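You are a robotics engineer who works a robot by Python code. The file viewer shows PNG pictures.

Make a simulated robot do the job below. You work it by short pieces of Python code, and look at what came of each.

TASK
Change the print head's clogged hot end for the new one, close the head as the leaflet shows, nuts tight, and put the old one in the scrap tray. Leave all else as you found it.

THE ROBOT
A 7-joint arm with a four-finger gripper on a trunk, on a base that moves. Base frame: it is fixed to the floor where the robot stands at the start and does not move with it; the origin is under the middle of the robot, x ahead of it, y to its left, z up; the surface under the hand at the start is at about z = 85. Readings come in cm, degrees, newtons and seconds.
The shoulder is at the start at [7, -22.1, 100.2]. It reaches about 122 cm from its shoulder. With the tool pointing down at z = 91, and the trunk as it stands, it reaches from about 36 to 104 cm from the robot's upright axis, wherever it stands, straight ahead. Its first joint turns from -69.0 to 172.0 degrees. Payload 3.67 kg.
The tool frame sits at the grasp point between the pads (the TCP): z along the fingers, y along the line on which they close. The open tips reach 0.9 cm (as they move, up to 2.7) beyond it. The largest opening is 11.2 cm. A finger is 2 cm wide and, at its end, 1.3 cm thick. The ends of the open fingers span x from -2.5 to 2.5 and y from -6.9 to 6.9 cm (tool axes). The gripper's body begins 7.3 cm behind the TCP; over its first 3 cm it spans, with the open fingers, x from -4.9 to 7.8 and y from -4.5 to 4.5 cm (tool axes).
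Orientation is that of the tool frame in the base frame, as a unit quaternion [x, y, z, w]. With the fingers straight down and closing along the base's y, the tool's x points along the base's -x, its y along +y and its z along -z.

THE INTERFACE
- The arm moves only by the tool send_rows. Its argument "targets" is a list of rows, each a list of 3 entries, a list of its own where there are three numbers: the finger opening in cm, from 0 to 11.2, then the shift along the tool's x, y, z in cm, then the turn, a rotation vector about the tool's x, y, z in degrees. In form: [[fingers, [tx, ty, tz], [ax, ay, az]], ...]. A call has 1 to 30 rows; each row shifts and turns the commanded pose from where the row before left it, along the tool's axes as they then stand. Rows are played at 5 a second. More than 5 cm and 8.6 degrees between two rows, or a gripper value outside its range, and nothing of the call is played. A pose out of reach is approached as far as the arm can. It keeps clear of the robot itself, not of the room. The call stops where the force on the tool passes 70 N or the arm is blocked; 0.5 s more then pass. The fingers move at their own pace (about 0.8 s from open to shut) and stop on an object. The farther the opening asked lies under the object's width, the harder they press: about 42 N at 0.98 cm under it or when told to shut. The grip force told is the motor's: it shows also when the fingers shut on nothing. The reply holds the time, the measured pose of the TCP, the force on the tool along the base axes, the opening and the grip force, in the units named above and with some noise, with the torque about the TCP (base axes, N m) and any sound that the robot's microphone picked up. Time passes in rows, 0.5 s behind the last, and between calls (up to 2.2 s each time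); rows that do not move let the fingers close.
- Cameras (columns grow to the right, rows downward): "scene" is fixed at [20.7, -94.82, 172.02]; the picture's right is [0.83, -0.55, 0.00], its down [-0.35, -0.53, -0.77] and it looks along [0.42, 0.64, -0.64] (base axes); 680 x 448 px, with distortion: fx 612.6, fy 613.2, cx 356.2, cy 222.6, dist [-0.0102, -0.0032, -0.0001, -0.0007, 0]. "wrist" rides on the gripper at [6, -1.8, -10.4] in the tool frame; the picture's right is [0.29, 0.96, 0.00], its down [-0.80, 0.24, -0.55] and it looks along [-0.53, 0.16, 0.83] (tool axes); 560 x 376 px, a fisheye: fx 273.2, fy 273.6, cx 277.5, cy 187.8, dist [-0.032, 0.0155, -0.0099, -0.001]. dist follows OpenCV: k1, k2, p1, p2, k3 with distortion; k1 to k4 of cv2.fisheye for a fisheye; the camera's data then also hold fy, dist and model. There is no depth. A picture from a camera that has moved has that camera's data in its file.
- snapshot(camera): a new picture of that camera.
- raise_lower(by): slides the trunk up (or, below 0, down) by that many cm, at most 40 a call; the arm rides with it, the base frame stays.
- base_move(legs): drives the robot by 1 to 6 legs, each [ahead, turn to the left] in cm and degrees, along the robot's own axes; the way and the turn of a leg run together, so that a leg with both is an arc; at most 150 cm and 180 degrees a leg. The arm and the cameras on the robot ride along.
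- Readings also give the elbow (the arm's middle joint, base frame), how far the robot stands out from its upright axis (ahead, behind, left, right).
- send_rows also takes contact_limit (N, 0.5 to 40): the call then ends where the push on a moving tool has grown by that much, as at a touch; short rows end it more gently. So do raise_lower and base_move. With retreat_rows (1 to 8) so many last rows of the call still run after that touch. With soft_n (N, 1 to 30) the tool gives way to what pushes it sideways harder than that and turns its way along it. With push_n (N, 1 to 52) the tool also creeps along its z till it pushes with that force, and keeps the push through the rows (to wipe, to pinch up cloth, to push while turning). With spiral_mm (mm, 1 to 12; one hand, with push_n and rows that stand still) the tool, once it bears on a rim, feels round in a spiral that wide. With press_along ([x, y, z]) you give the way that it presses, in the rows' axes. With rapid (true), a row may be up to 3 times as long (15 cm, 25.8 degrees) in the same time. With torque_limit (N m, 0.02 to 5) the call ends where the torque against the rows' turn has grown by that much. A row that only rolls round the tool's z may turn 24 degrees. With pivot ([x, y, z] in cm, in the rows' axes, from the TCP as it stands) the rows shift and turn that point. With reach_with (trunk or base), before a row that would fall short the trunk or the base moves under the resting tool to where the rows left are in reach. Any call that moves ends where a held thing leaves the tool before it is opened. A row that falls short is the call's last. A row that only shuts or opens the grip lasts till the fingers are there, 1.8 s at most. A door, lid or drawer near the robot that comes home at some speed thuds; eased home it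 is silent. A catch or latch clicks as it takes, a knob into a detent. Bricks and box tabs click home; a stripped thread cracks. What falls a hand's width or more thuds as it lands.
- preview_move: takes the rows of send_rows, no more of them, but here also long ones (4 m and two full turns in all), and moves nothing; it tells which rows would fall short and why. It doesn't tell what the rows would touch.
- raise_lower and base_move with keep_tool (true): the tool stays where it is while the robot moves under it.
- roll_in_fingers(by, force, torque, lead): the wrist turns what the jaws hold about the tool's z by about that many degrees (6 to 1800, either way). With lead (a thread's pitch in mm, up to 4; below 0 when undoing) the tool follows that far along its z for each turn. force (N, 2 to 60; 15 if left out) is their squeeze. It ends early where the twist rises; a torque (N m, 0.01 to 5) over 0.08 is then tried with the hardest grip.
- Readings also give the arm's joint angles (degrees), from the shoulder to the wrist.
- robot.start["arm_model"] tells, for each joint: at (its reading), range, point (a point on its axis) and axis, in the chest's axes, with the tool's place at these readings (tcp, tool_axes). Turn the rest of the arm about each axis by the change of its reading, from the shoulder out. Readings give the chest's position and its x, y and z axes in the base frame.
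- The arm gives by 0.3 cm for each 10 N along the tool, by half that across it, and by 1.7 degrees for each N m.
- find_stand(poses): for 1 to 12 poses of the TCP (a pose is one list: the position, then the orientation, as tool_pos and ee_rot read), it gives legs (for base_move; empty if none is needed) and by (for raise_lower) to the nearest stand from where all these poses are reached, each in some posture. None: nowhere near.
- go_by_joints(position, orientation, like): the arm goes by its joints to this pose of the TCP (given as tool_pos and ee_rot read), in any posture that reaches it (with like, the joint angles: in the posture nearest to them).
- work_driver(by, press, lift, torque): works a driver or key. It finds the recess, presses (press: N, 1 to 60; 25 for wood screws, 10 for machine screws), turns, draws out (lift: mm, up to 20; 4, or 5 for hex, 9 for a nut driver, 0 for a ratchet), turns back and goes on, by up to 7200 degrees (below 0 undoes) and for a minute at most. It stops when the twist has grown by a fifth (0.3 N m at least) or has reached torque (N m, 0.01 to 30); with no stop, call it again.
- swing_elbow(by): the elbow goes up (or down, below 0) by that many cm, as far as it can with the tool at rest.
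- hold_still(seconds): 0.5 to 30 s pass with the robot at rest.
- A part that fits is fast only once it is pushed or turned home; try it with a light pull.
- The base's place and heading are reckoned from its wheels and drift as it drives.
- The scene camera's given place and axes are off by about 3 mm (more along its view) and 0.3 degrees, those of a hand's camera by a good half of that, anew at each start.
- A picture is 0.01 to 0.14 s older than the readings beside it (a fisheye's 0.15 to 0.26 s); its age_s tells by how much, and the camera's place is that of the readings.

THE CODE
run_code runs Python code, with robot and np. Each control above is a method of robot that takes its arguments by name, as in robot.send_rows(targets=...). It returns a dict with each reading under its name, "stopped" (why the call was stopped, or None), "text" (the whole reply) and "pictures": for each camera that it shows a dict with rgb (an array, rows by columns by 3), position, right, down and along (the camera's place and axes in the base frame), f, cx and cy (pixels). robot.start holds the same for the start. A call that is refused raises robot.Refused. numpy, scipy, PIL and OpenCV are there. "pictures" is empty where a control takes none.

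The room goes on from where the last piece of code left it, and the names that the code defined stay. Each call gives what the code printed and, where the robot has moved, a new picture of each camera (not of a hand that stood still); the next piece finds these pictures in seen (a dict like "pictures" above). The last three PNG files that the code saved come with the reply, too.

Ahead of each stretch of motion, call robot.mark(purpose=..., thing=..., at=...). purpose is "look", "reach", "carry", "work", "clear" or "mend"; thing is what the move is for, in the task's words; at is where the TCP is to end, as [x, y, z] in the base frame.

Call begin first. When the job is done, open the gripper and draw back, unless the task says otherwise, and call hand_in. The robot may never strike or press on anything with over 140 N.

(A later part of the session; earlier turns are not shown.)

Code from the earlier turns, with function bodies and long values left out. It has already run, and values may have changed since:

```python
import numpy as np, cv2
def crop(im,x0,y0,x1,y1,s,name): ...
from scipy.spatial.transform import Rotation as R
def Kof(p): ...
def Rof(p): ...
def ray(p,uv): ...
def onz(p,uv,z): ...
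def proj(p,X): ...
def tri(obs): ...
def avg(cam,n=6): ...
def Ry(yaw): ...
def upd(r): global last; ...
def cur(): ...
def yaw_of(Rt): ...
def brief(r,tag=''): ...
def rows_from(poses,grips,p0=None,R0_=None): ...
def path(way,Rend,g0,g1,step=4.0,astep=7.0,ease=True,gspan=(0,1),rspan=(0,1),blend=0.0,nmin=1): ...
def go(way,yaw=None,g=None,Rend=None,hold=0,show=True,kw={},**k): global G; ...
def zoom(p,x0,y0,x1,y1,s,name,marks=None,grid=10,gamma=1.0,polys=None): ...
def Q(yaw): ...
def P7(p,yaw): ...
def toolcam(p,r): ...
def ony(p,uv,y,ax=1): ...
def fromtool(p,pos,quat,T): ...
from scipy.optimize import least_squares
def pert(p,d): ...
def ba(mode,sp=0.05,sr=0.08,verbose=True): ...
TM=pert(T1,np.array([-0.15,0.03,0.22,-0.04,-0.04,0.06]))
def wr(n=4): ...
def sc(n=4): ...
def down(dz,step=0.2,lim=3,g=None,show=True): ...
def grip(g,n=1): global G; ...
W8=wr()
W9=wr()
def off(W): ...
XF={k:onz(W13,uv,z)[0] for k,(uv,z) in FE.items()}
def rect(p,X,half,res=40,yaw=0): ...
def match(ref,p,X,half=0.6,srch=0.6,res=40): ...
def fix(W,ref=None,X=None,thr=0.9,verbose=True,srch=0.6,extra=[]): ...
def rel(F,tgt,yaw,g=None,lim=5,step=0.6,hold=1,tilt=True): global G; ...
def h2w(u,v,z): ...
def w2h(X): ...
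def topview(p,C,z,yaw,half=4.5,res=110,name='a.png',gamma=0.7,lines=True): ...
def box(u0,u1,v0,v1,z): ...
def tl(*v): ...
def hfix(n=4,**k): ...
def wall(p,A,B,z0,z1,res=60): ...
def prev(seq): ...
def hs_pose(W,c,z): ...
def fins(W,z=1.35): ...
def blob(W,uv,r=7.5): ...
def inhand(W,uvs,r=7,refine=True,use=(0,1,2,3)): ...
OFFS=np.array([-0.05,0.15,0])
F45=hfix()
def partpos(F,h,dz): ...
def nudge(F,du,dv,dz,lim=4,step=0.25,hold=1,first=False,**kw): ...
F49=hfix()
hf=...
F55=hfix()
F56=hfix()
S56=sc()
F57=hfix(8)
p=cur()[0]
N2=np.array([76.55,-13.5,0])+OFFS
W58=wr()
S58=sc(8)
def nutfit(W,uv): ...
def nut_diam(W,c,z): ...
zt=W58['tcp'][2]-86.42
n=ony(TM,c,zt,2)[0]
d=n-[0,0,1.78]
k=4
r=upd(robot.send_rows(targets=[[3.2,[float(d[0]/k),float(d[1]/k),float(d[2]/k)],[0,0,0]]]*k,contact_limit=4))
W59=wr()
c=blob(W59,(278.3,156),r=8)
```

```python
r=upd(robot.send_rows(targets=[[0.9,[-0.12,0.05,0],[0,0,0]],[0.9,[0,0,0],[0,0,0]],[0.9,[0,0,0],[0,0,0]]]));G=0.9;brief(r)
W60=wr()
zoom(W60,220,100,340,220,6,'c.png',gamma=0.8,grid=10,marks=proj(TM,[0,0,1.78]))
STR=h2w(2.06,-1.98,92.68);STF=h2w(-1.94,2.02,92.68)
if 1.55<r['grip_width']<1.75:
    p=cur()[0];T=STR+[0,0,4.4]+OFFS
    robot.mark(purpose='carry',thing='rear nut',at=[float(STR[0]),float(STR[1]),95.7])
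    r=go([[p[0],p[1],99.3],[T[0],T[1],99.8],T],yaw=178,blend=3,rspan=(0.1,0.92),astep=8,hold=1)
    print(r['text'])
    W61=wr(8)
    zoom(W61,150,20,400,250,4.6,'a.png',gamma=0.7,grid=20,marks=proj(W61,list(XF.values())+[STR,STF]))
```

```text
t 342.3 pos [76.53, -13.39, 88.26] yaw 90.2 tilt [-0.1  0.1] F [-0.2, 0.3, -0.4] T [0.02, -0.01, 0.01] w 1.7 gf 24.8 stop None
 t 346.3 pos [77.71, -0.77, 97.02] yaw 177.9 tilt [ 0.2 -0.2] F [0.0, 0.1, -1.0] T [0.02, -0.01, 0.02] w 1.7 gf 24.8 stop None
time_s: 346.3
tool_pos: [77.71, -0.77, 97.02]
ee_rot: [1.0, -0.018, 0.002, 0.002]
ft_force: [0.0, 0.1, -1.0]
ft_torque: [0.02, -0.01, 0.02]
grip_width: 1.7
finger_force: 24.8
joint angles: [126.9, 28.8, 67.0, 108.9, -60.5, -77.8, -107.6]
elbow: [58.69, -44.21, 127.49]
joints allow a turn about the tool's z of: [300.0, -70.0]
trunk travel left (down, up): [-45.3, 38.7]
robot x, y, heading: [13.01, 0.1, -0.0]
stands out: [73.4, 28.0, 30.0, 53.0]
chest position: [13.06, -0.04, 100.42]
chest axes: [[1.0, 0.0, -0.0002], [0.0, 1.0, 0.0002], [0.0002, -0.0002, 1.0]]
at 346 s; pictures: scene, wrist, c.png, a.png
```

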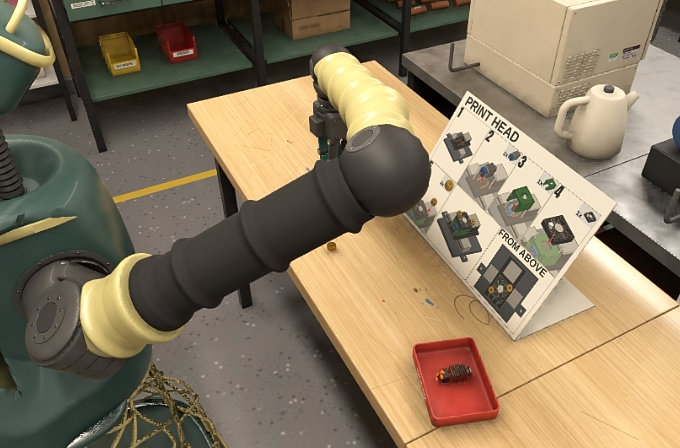

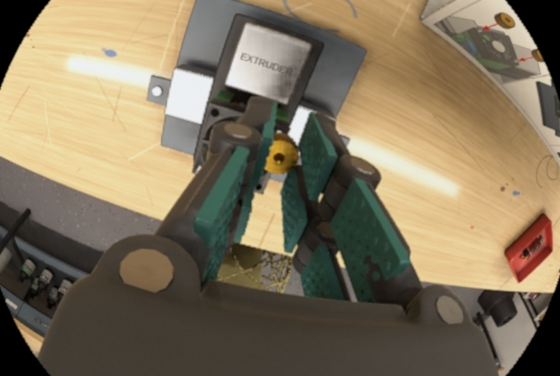

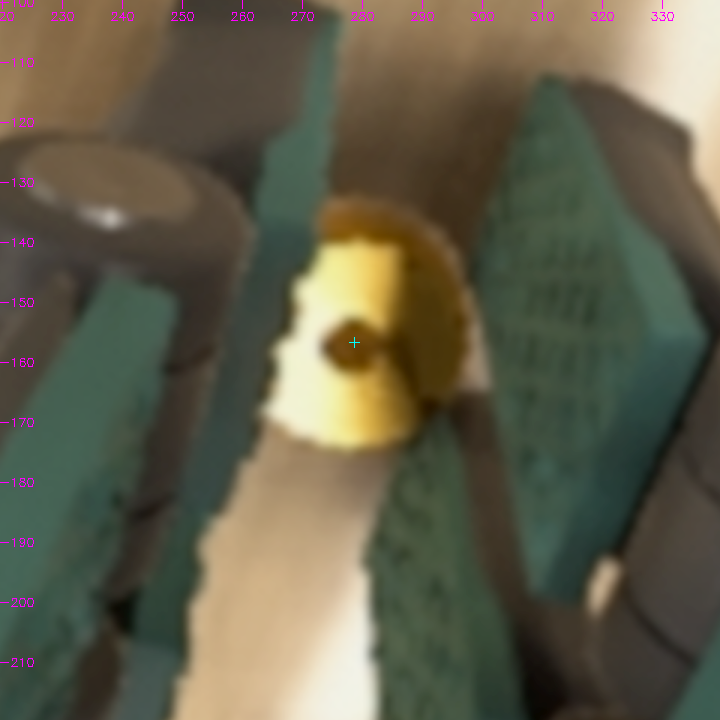

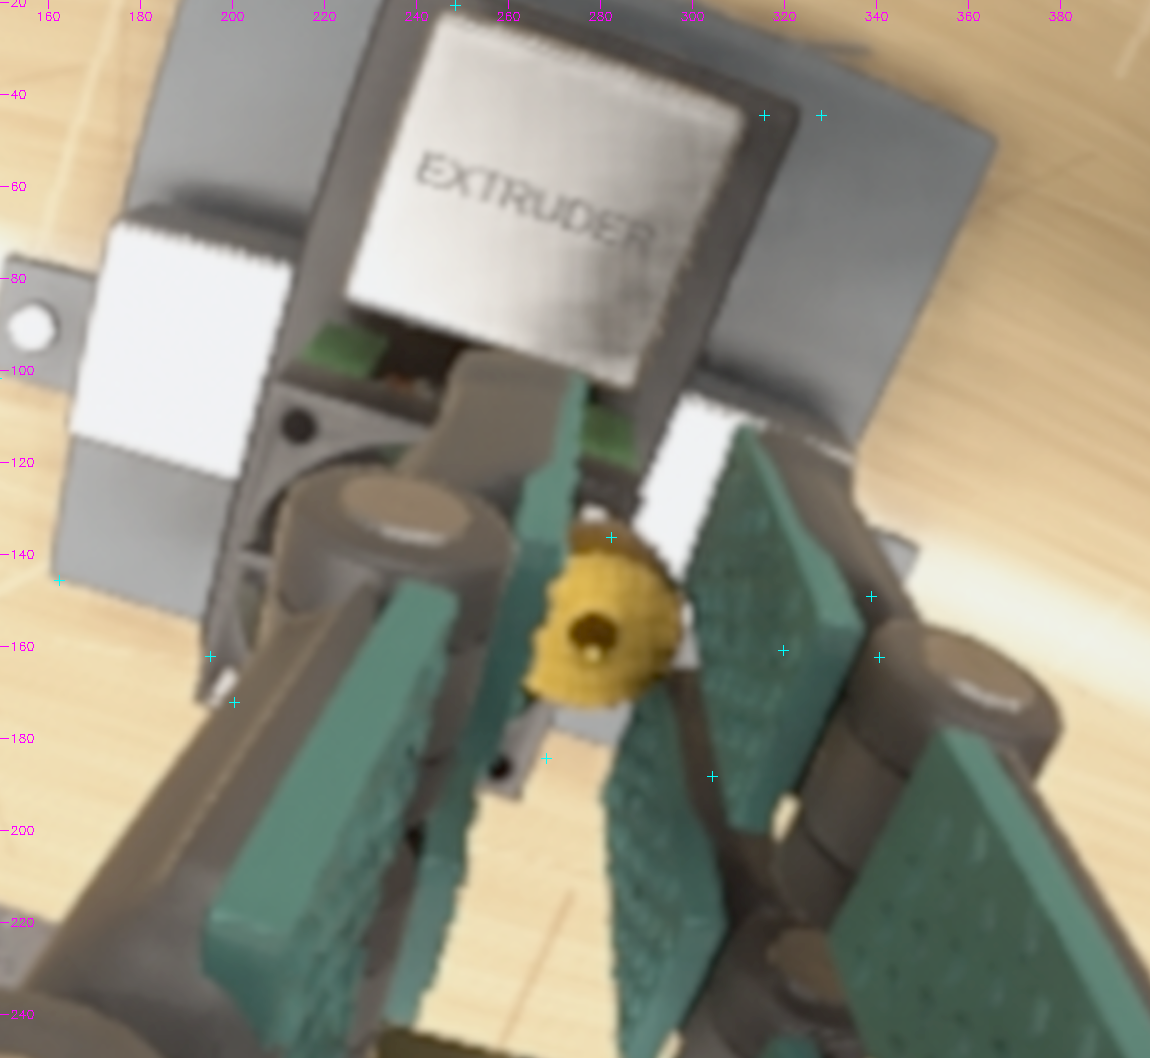

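```python
hRL=onz(F57,blob(F57,(303.3,198.8),6.5),92.35)[0];hFR=onz(F57,(249.3,109.2),92.35)[0]
print(w2h(hRL).round(2),w2h(hFR).round(2))
scrL=onz(F49,(388.3,153.3),85.8)[0];scrLb=onz(F45,(366.5,123.5),85.8)[0];print(w2h(scrL).round(2),w2h(scrLb).round(2))
for k,x in XF.items(): print(k,w2h(x).round(2))
def pnp(W,ob,wt=None):
    tcp0,Rt0=W['tcp'].copy(),W['Rt']
    mk=lambda d:fromtool(W,tcp0+d[:3],(R.from_rotvec(np.radians(d[3:]))*Rt0).as_quat(),TM)
    X=np.array([o[0] for o in ob]);U=np.array([o[1] for o in ob],float);s=np.array([o[2] for o in ob])[:,None]
    f=lambda d:np.r_[((proj(mk(d),X)-U)/s).ravel(),d[:3]/[0.6,0.6,0.2],d[3:]/[0.15,0.15,0.3]]
    d=least_squares(f,np.zeros(6),loss='soft_l1').x
    q=mk(d);q['tcp']=tcp0+d[:3];q['Rt']=R.from_rotvec(np.radians(d[3:]))*Rt0
    print('pnp',w2h(q['tcp']).round(2),'d',d.round(2),'tilt',np.degrees(q['Rt'].as_matrix()[:2,2]).round(2),'res',(proj(q,X)-U).round(1).tolist());return q
a=blob(W61,(214.3,112),6.5);b=blob(W61,(258,186.5),4.5);print(a,b)
ob=[(hRL,a,0.4),(hFR,b,0.4),(scrLb,(156.5,90.5),0.8),(XF['motRL'],(244.5,21.7),1.2),(XF['motRR'],(311.5,44.3),1.2),(XF['plFL'],(160.3,144.5),1),(XF['carRR'],(323.5,42.5),1.2)]
P61=pnp(W61,ob);P61b=pnp(W61,ob[:2])
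zoom(P61,240,100,320,200,11,'a.png',gamma=0.7,grid=10,marks=proj(P61,[STR,STR-[0,0,0.33]]))
zoom(P61,170,90,280,200,9,'b.png',gamma=0.7,grid=10,marks=proj(P61,[STF,STF-[0,0,0.33],hRL,hFR]))
nut=ony(TM,blob(W61,(278.3,157),7),1.78,2)[0];print('nut in tool',nut)
```

```text
[ 2.14  1.99 92.35] [-1.9  -2.02 92.35]
[-2.00e-02  8.20e+00  8.58e+01] [-2.00e-02  8.22e+00  8.58e+01]
scrR [ 0.09 -8.22 85.8 ]
tabR [-1.11 -9.05 85.65]
plFR [-4.77 -6.97 85.82]
plFL [-4.96  6.87 85.82]
carFR [-3.91 -3.12 88.46]
carFL [-3.97  3.08 88.46]
tabL [-1.24  8.97 85.65]
motRR [ 7.61 -1.96 90.92]
motRL [ 7.6   2.14 90.92]
carRR [ 7.94 -3.1  88.46]
carRL [ 7.87  3.16 88.46]
railFR [-0.74 -6.4  87.8 ]
[214.4404117  112.19989166] [258.04490862 186.36814621]
pnp [ 2.05 -1.96 97.12] d [ 0.08 -0.21  0.13 -0.03  0.08 -0.09] tilt [ 0.08 -0.26] res [[0.1, -0.6], [-0.2, 0.2], [-0.1, 1.0], [0.0, -0.5], [-0.1, 0.0], [0.5, 1.0], [0.9, 1.7]]
pnp [ 2.08 -1.96 97.17] d [ 0.11 -0.21  0.18 -0.01  0.02 -0.21] tilt [ 0.14 -0.24] res [[0.1, -0.2], [-0.1, 0.2]]
nut in tool [-0.02977199  0.04187969  1.78      ]
at 346 s; pictures: a.png, b.png
```

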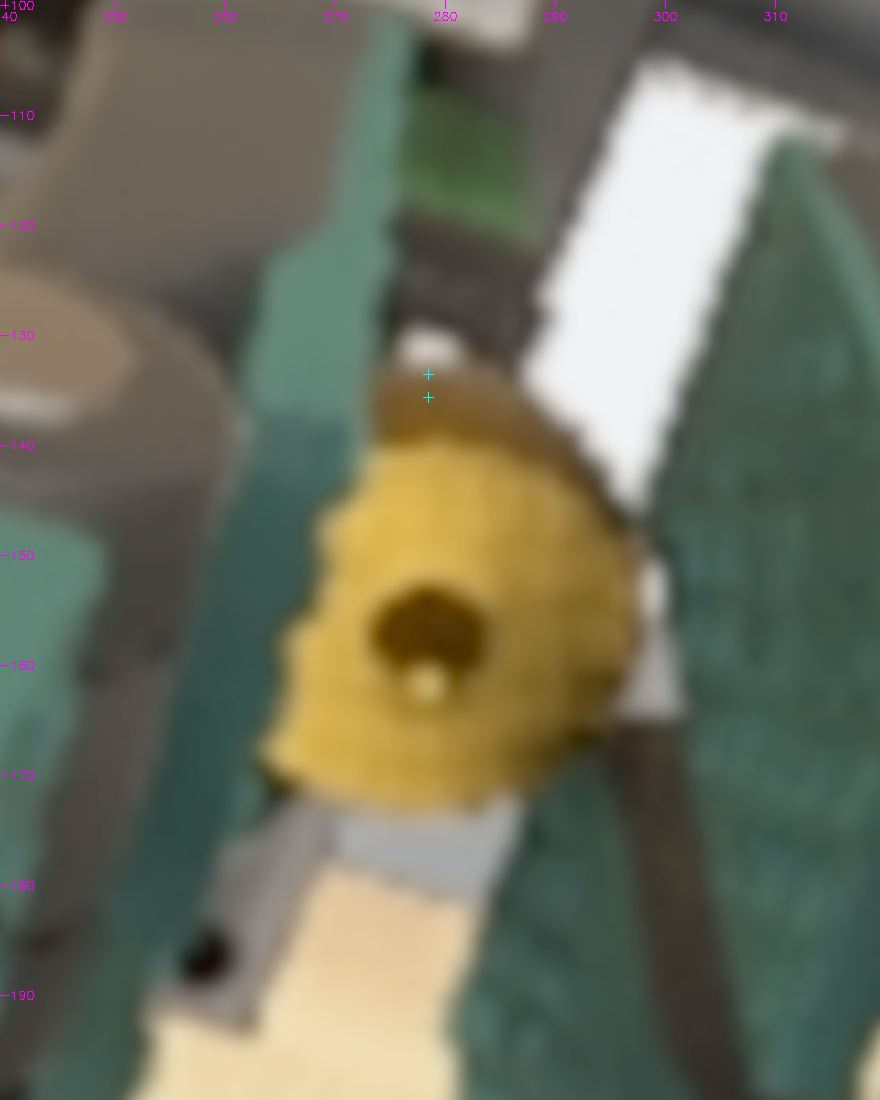

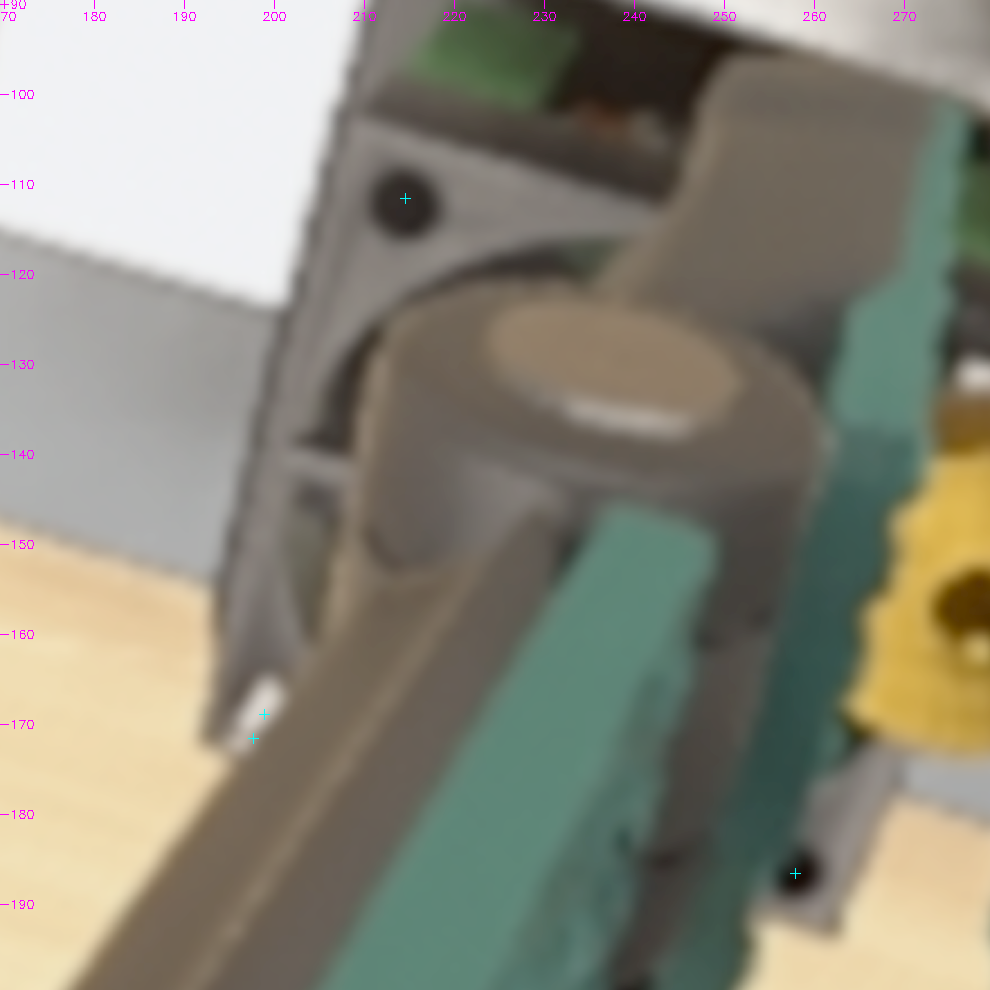

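```python
XR={'hRL':hRL,'hFR':hFR,'scrL':onz(P61,(156.5,90.5),85.8)[0],'motRL':onz(P61,(244.5,21.7),90.92)[0],'motRR':onz(P61,(311.5,44.3),90.92)[0],'motFL':onz(P61,(224.5,84.5),90.92)[0],'motFR':onz(P61,(287,104),90.92)[0],
'plFL':onz(P61,(160.3,144.5),85.82)[0],'plRR':onz(P61,(366.3,50),85.82)[0],'carRR':onz(P61,(323.5,42.5),88.46)[0],'railL':onz(P61,(165,113.5),87.8)[0],'txt':onz(P61,(255,60),90.92)[0]}
def rfix(n=4,**k):
    F=fix(wr(n),ref=P61,X=XR,**k); print('   head frame u,v,z',w2h(F['tcp']).round(2).tolist(),'nut bottom',w2h(F['tcp']+F['Rt'].apply([0,0,3.0])).round(2).tolist()); return F
r=nudge(P61,0.0,-0.01,-1.0,lim=3,first=True)
F62=rfix()
```

```text
nudge t 347.8 pos [77.8, -0.82, 96.17] yaw 177.9 tilt [ 0.2 -0.1] F [-0.4, -0.6, -0.3] T [-0.03, 0.02, 0.05] w 1.7 gf 24.5 stop None
fix tcp [77.9  -1.05 96.05] yaw 177.74 tilt [ 0.17 -0.21] d [ 0.1  -0.19 -0.01  0.01 -0.01  0.  ] res {'hRL': 0.4, 'hFR': 0.2, 'scrL': 0.2, 'motRL': 0.1, 'motRR': 0.3, 'motFL': 0.0, 'motFR': 0.6, 'plFL': 0.3, 'plRR': 0.4, 'carRR': 0.3, 'railL': 0.2, 'txt': 0.1}
   head frame u,v,z [2.13, -1.93, 96.05] nut bottom [2.14, -1.94, 93.05]
at 348 s; pictures: scene, wrist
```

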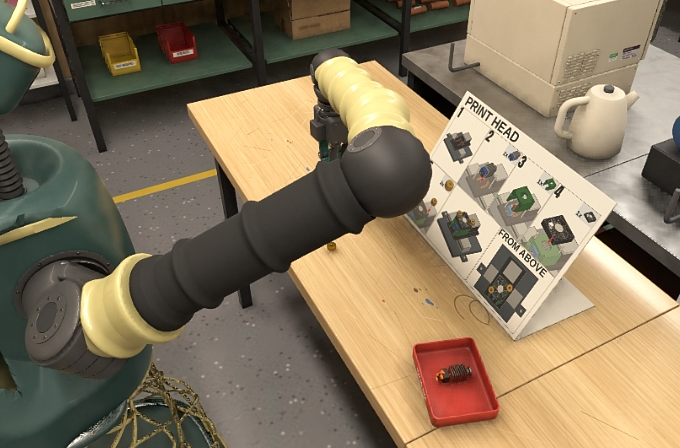

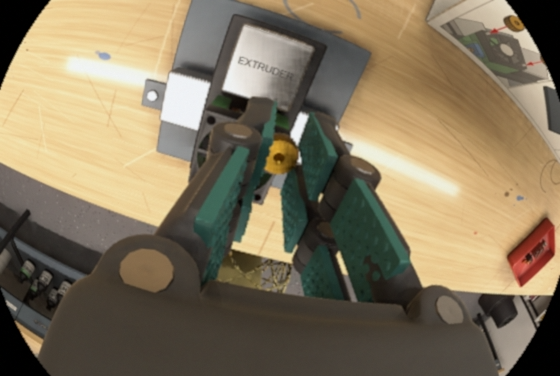

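```python
r=nudge(F62,-0.05,-0.02,-0.9,lim=3,step=0.1,hold=0,first=True)
F63=rfix()
zoom(F63,220,100,340,220,7,'a.png',gamma=0.8,grid=10,marks=proj(TM,[0,0,1.78]))
```

```text
nudge t 349.7 pos [77.75, -0.94, 95.56] yaw 177.9 tilt [ 0.2 -0.2] F [-1.6, 0.3, 0.5] T [-0.04, 0.04, -0.02] w 1.7 gf 25.1 stop stopped in row 7: the force on the tool changed by as much as was asked; the commanded pose now lies on the row's line, as far along as the tool got
fix tcp [77.82 -1.06 95.63] yaw 177.69 tilt [ 0.1  -0.31] d [ 0.08 -0.09  0.05  0.03 -0.01 -0.14] res {'hRL': 0.6, 'hFR': 0.2, 'scrL': 0.1, 'motRL': 0.1, 'motRR': 0.3, 'motFL': 0.1, 'plFL': 0.2, 'plRR': 0.2, 'carRR': 0.2, 'railL': 0.3, 'txt': 0.1}
   head frame u,v,z [2.05, -1.95, 95.63] nut bottom [2.06, -1.97, 92.63]
at 350 s; pictures: scene, wrist, a.png
```

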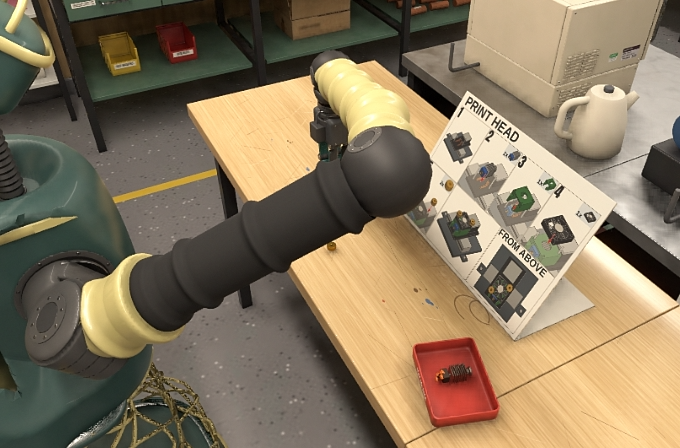

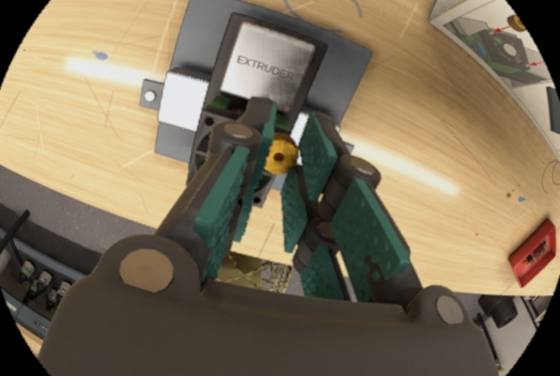

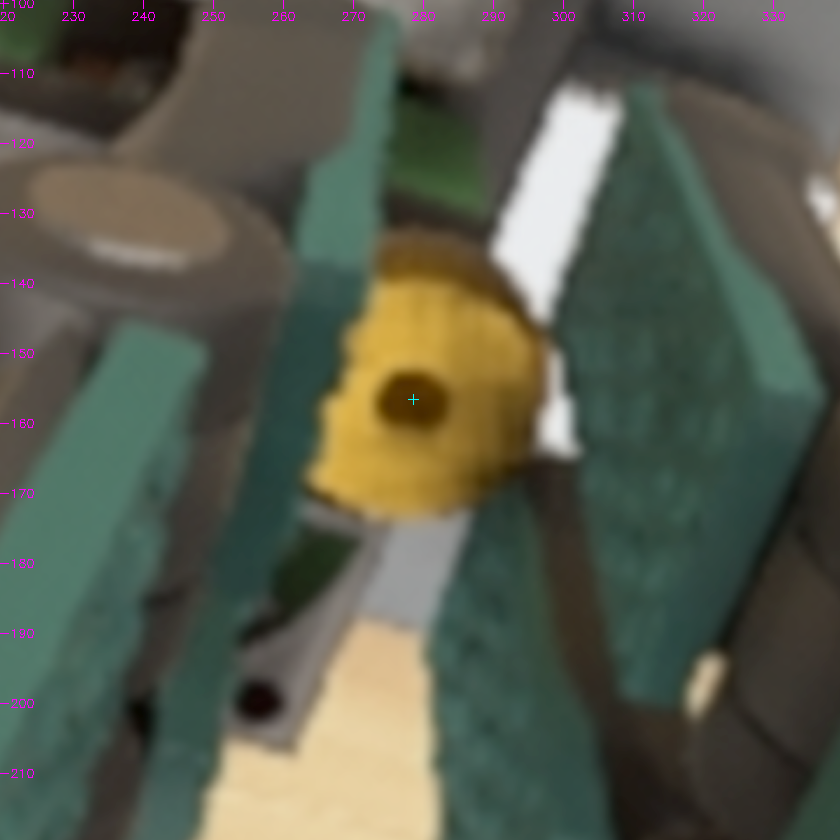

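```python
robot.mark(purpose='work',thing='rear nut',at=[77.8,-0.95,95.3])
r=upd(robot.send_rows(targets=[[G,[0,0,0.08],[0,0,0]]]));brief(r)
r=upd(robot.roll_in_fingers(by=840,force=20,torque=0.3,lead=0.7))
print(r['text']);brief(r)
W64=wr();S64=sc()
zoom(W64,170,60,400,270,5,'a.png',gamma=0.75,grid=20)
zoom(S64,295,160,355,210,17,'b.png',gamma=0.6)
```

```text
t 349.9 pos [77.75, -0.93, 95.56] yaw 177.9 tilt [ 0.2 -0.3] F [0.3, -3.9, 1.0] T [-0.11, -0.02, -0.02] w 1.7 gf 25.0 stop None
time_s: 400.0
tool_pos: [77.8, -0.75, 95.23]
ee_rot: [-0.482, 0.876, -0.004, -0.003]
ft_force: [0.7, -0.6, -0.1]
mean force: [-0.15, 0.37, -0.84]
ft_torque: [0.03, -0.03, 0.03]
grip_width: 2.58
finger_force: 0.1
joint angles: [140.8, 19.5, 47.3, 109.4, -46.7, -62.7, 2.4]
elbow: [53.75, -36.91, 137.67]
trunk travel left (down, up): [-45.3, 38.7]
robot x, y, heading: [13.01, 0.1, -0.0]
stands out: [71.0, 28.0, 30.0, 46.0]
chest position: [12.99, 0.02, 100.59]
chest axes: [[1.0, 0.0, -0.0002], [0.0, 1.0, 0.0004], [0.0002, -0.0004, 1.0]]
fingers rolled: 840.0
strokes: 6
 t 400.0 pos [77.8, -0.75, 95.23] yaw 57.6 tilt [-0.1 -0.6] F [0.7, -0.6, -0.1] T [0.03, -0.03, 0.03] w 2.58 gf 0.1 stop None
at 400 s; pictures: scene, wrist, a.png, b.png
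```

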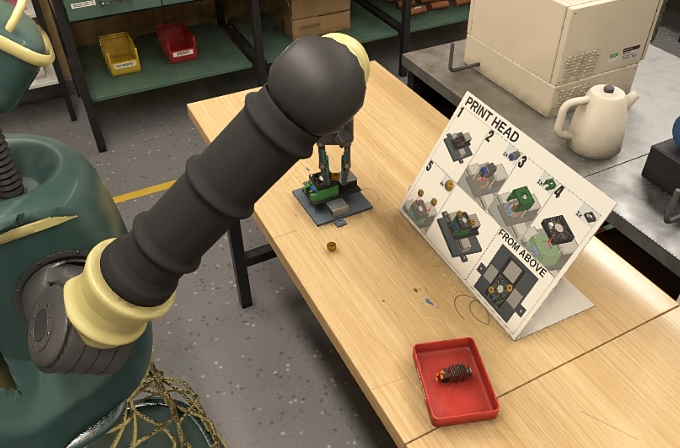

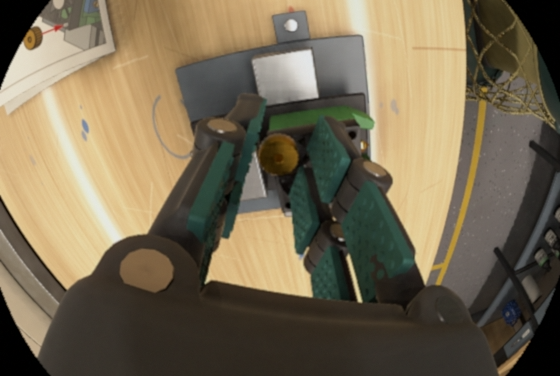

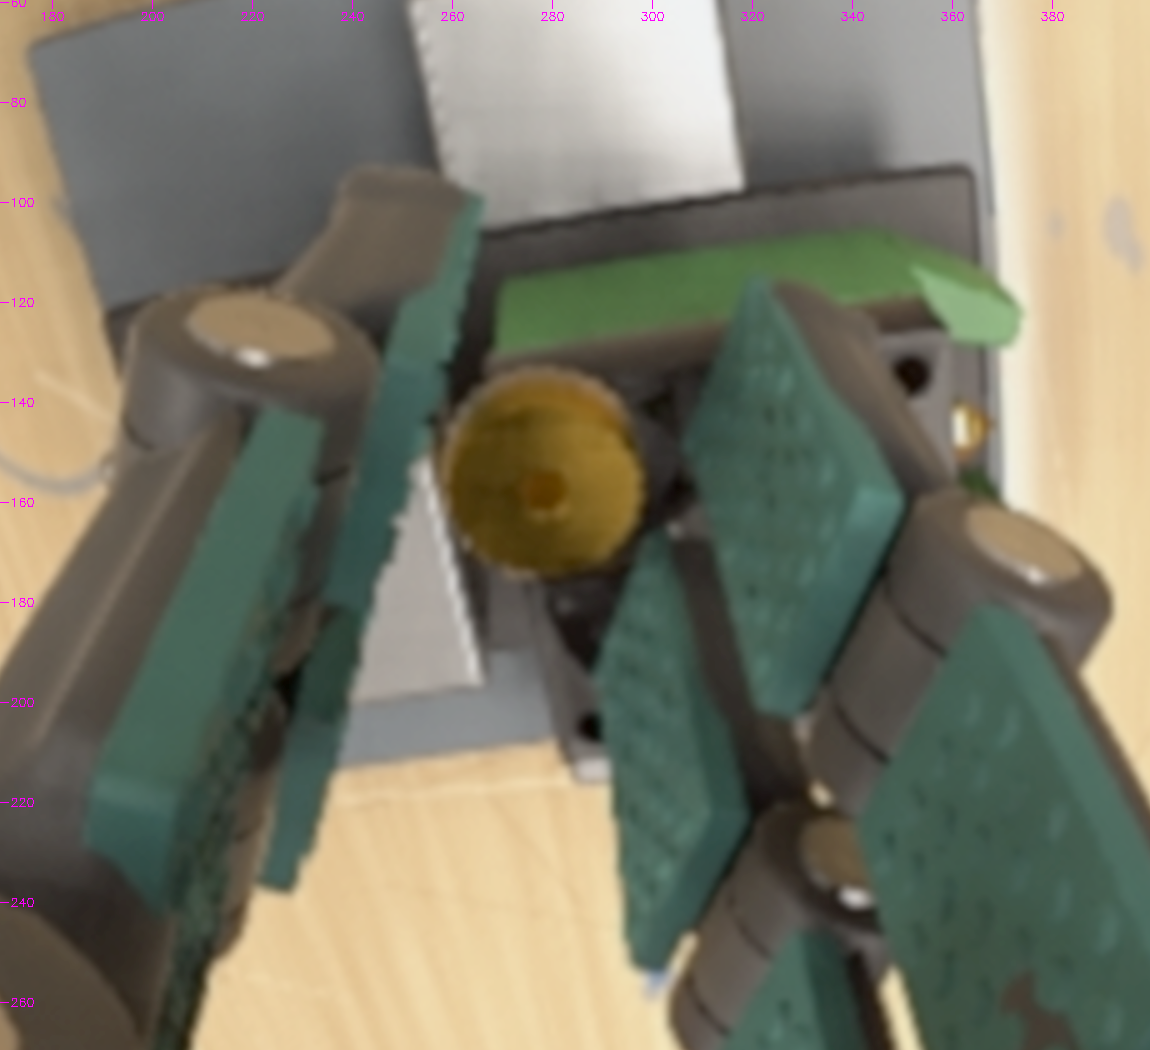

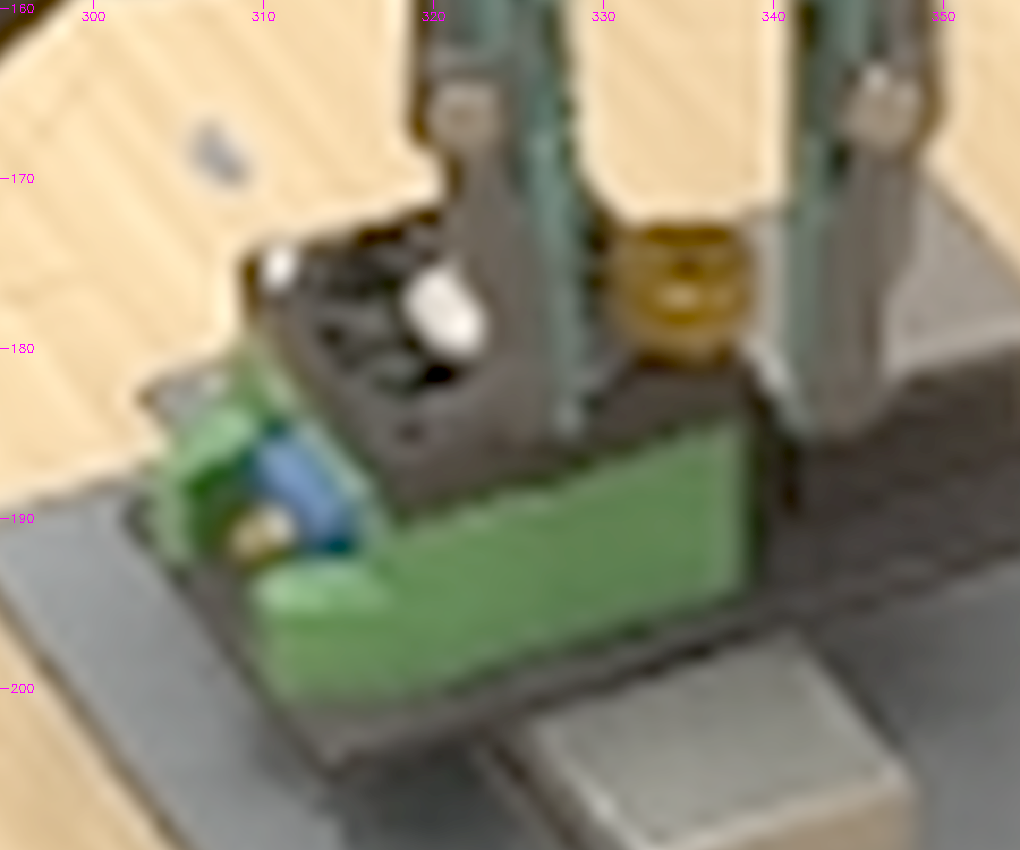

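```python
r=upd(robot.roll_in_fingers(by=1080,force=20,torque=0.3,lead=0.7))
print(r['text']);brief(r)
W65=wr();S65=sc()
zoom(W65,170,60,400,270,5,'a.png',gamma=0.75,grid=20)
zoom(S65,295,160,355,210,17,'b.png',gamma=0.6)
```

```text
time_s: 466.2
tool_pos: [77.68, -0.87, 94.83]
ee_rot: [-0.314, 0.949, -0.008, -0.002]
ft_force: [-1.0, -0.1, 0.7]
mean force: [0.39, -0.68, 1.06]
ft_torque: [0.05, -0.01, 0.0]
grip_width: 2.52
finger_force: 0.0
joint angles: [145.4, 14.6, 40.7, 109.5, -39.5, -57.8, 17.7]
elbow: [50.94, -33.19, 140.74]
trunk travel left (down, up): [-45.3, 38.7]
robot x, y, heading: [13.01, 0.09, -0.0]
stands out: [71.3, 28.0, 30.0, 41.7]
chest position: [12.98, 0.03, 100.55]
chest axes: [[1.0, 0.0, -0.0001], [0.0, 1.0, 0.0002], [0.0001, -0.0002, 1.0]]
fingers rolled: 729.0
strokes: 8
stopped: it turns too hard, or the strokes slip, at about 0.24 N m
 t 466.2 pos [77.68, -0.87, 94.83] yaw 36.6 tilt [ 0.1 -0.9] F [-1.0, -0.1, 0.7] T [0.05, -0.01, 0.0] w 2.52 gf 0.0 stop it turns too hard, or the strokes slip, at about 0.24 N m
at 466 s; pictures: scene, wrist, a.png, b.png
```

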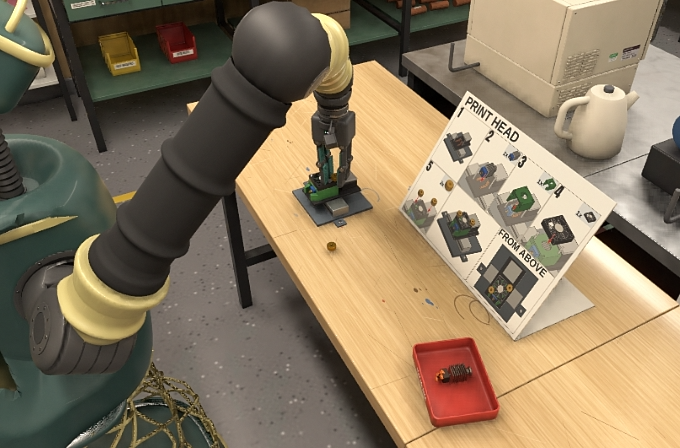

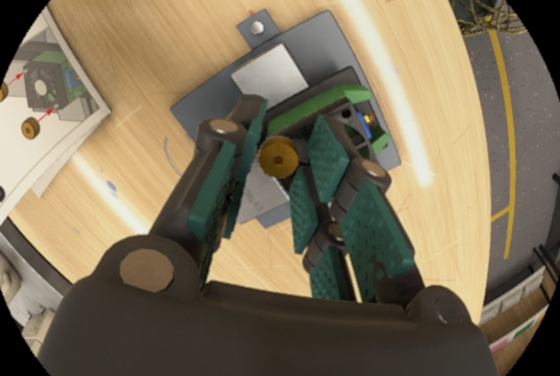

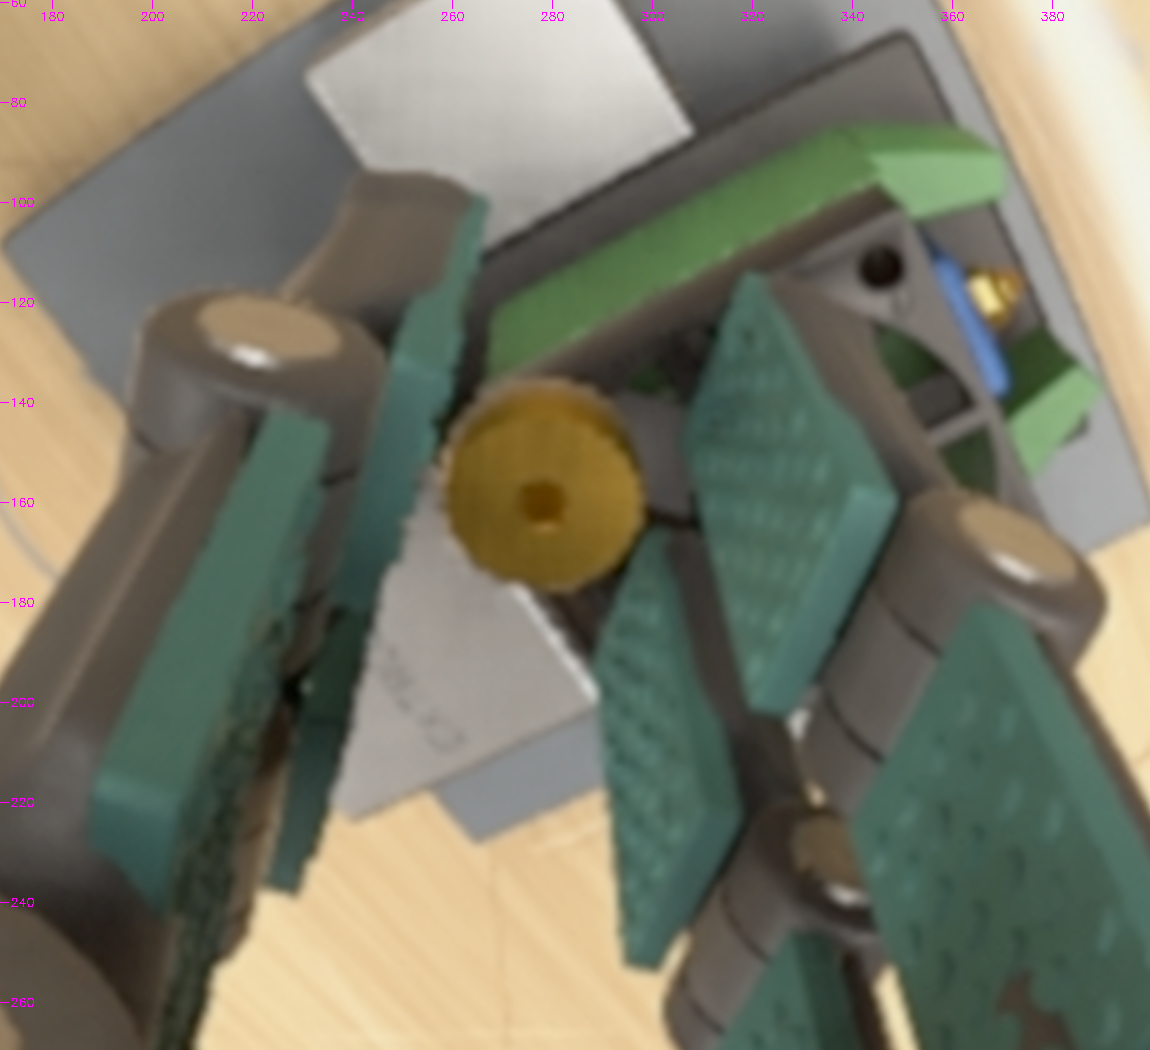

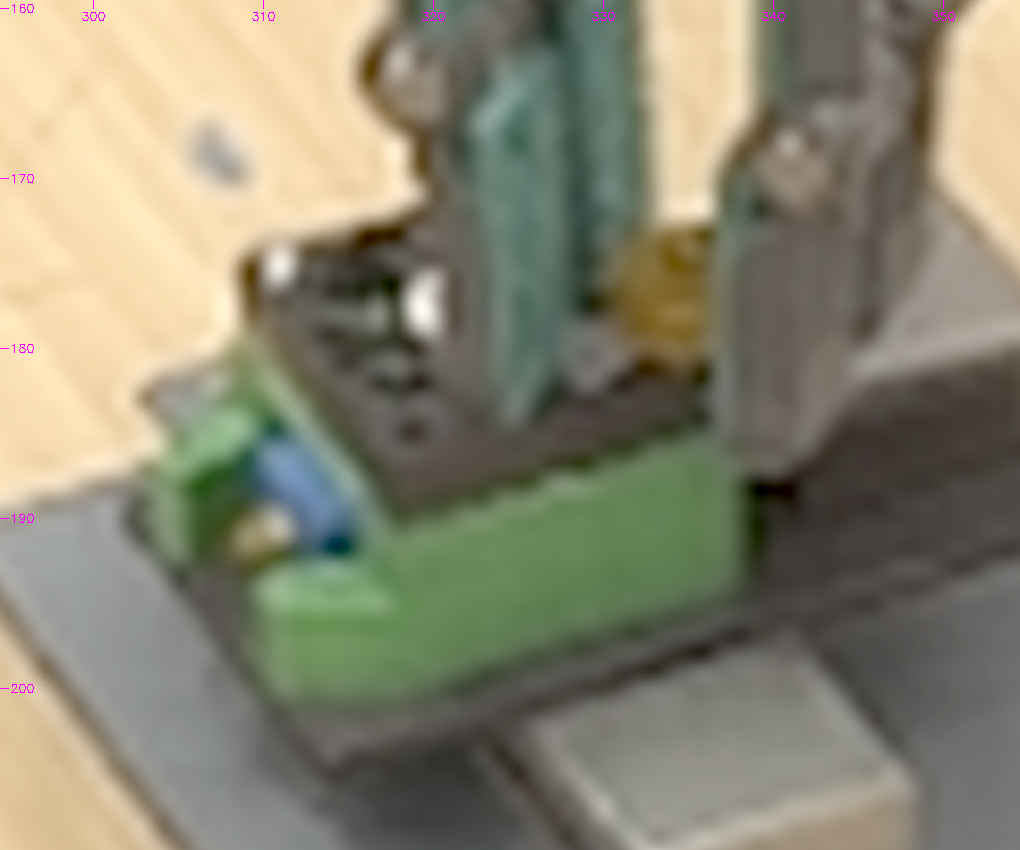

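```python
def torq(r): return r['ft_torque']
r=upd(robot.send_rows(targets=[[2.52,[0,0,-0.32],[0,0,0]],[0,[0,0,0],[0,0,0]],[0,[0,0,0],[0,0,0]],[0,[0,0,0],[0,0,0]]]));G=0;brief(r);y0=yaw_of(cur()[1])
Wa=wr()
r=upd(robot.send_rows(targets=[[0,[0,0,0],[0,0,2.0]]]*10,torque_limit=0.25));brief(r);print('turned',y0-yaw_of(cur()[1]));print(r['text'])
Wb=wr()
zoom(Wb,220,100,340,220,7,'a.png',gamma=0.8,grid=10,marks=proj(TM,[0,0,1.78]))
```

```text
t 467.4 pos [77.77, -0.96, 95.23] yaw 36.6 tilt [-0.  -0.7] F [-0.8, 0.9, 0.1] T [-0.01, 0.01, -0.02] w 1.7 gf 41.2 stop None
 t 471.3 pos [77.78, -0.95, 95.23] yaw 16.9 tilt [ 0.1 -0.9] F [-0.7, 0.6, -0.9] T [0.01, -0.03, 0.17] w 1.65 gf 41.3 stop None
turned 19.708745086026184
time_s: 471.3
tool_pos: [77.78, -0.95, 95.23]
ee_rot: [-0.147, 0.989, -0.008, 0.0]
ft_force: [-0.7, 0.6, -0.9]
ft_torque: [0.01, -0.03, 0.17]
grip_width: 1.65
finger_force: 41.3
joint angles: [148.4, 11.3, 36.8, 109.4, -34.1, -55.4, 33.0]
elbow: [49.54, -30.13, 142.41]
joints allow a turn about the tool's z of: [130.0, -230.0]
trunk travel left (down, up): [-45.3, 38.7]
robot x, y, heading: [13.01, 0.09, -0.0]
stands out: [71.4, 28.0, 30.0, 38.6]
chest position: [13.16, -0.04, 100.46]
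chest axes: [[1.0, 0.0001, -0.0001], [-0.0001, 1.0, 0.0001], [0.0001, -0.0001, 1.0]]
at 471 s; pictures: scene, wrist, a.png
```

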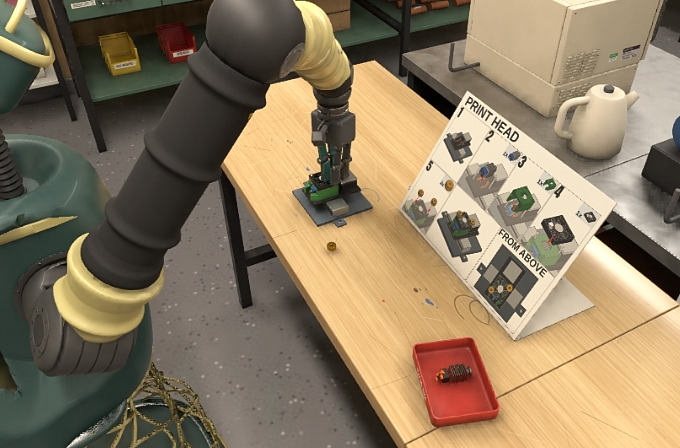

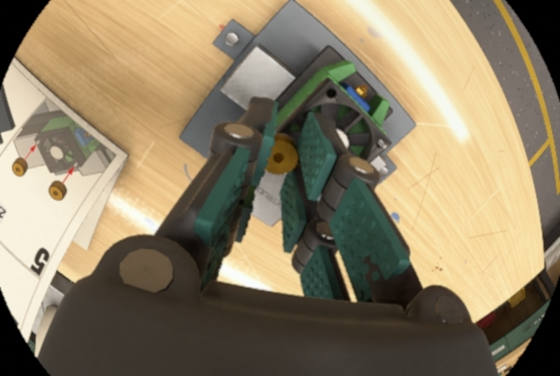

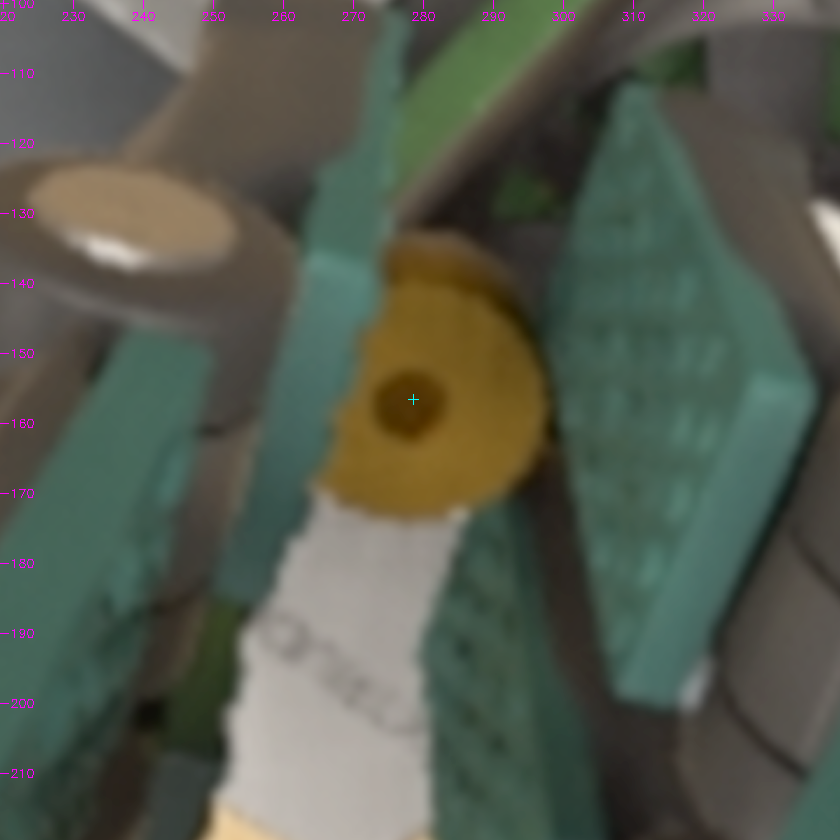

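```python
robot.mark(purpose='clear',thing='rear nut',at=[77.8,-0.95,99])
grip(3.2)
W66=wr(8);S66=sc(8)
p=cur()[0]
N1=np.array([69.23,-13.06,0])+OFFS
robot.mark(purpose='reach',thing='front nut',at=[float(N1[0]),float(N1[1]),88.2])
r=go([[p[0],p[1],99.3],[N1[0],N1[1],98.5],[N1[0],N1[1],90.6]],yaw=95,g=3.2,blend=3,rspan=(0.15,0.95),astep=8,hold=1)
W67=wr()
zoom(W67,220,90,340,210,7,'a.png',gamma=0.8,grid=10)
F66=fix(W66);F9=fix(W9);F8=fix(W8)
def axis_h(F,uv,P):
    d=ray(F,uv)[0];o=F['position'];t=np.dot(P[:2]-o[:2],d[:2])/np.dot(d[:2],d[:2]);X=o+t*d;return X[2].round(3),np.linalg.norm(X[:2]-P[:2]).round(3)
print('old',axis_h(F9,blob(F9,(278,157.5),8),STR),axis_h(F8,blob(F8,(276.2,143.7),7.5),STR),'new',axis_h(F66,blob(F66,(278,157),8),STR))
zoom(F66,170,60,400,270,4,'b.png',gamma=0.75,grid=20)
```

```text
grip t 471.8 pos [77.65, -0.79, 95.49] yaw 16.2 tilt [ 0.2 -0.9] F [0.0, 0.3, 0.0] T [-0.01, 0.0, -0.01] w 3.21 gf 0.1 stop None
 t 475.6 pos [69.04, -13.04, 90.43] yaw 95.1 tilt [-0.3 -0.2] F [0.1, -0.3, 0.1] T [0.04, 0.02, 0.0] w 3.21 gf 0.2 stop None
fix tcp [77.82 -1.01 95.41] yaw 16.14 tilt [-0.02 -0.89] d [ 0.12 -0.16 -0.02 -0.   -0.03  0.02] res {'tabR': 0.1, 'plFL': 0.2, 'carFR': 0.2, 'tabL': 0.1}
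fix tcp [77.88 -1.04 95.18] yaw -6.13 tilt [0.31 0.04] d [-0.07 -0.01 -0.03 -0.01 -0.01  0.07] res {'scrR': 0.2, 'tabR': 0.1, 'plFL': 0.1, 'carFR': 0.2, 'carFL': 0.2, 'tabL': 0.2}
fix tcp [77.52 -1.03 97.59] yaw -5.64 tilt [-0.17  0.36] d [ 0.01  0.01  0.01 -0.01 -0.02  0.08] res {'scrR': 0.5, 'tabR': 0.1, 'plFR': 0.1, 'plFL': 0.1, 'carFR': 0.1, 'carFL': 0.0, 'tabL': 0.1}
old (np.float64(93.613), np.float64(0.025)) (np.float64(93.605), np.float64(0.018)) new (np.float64(93.636), np.float64(0.05))
at 476 s; pictures: scene, wrist, a.png, b.png
```

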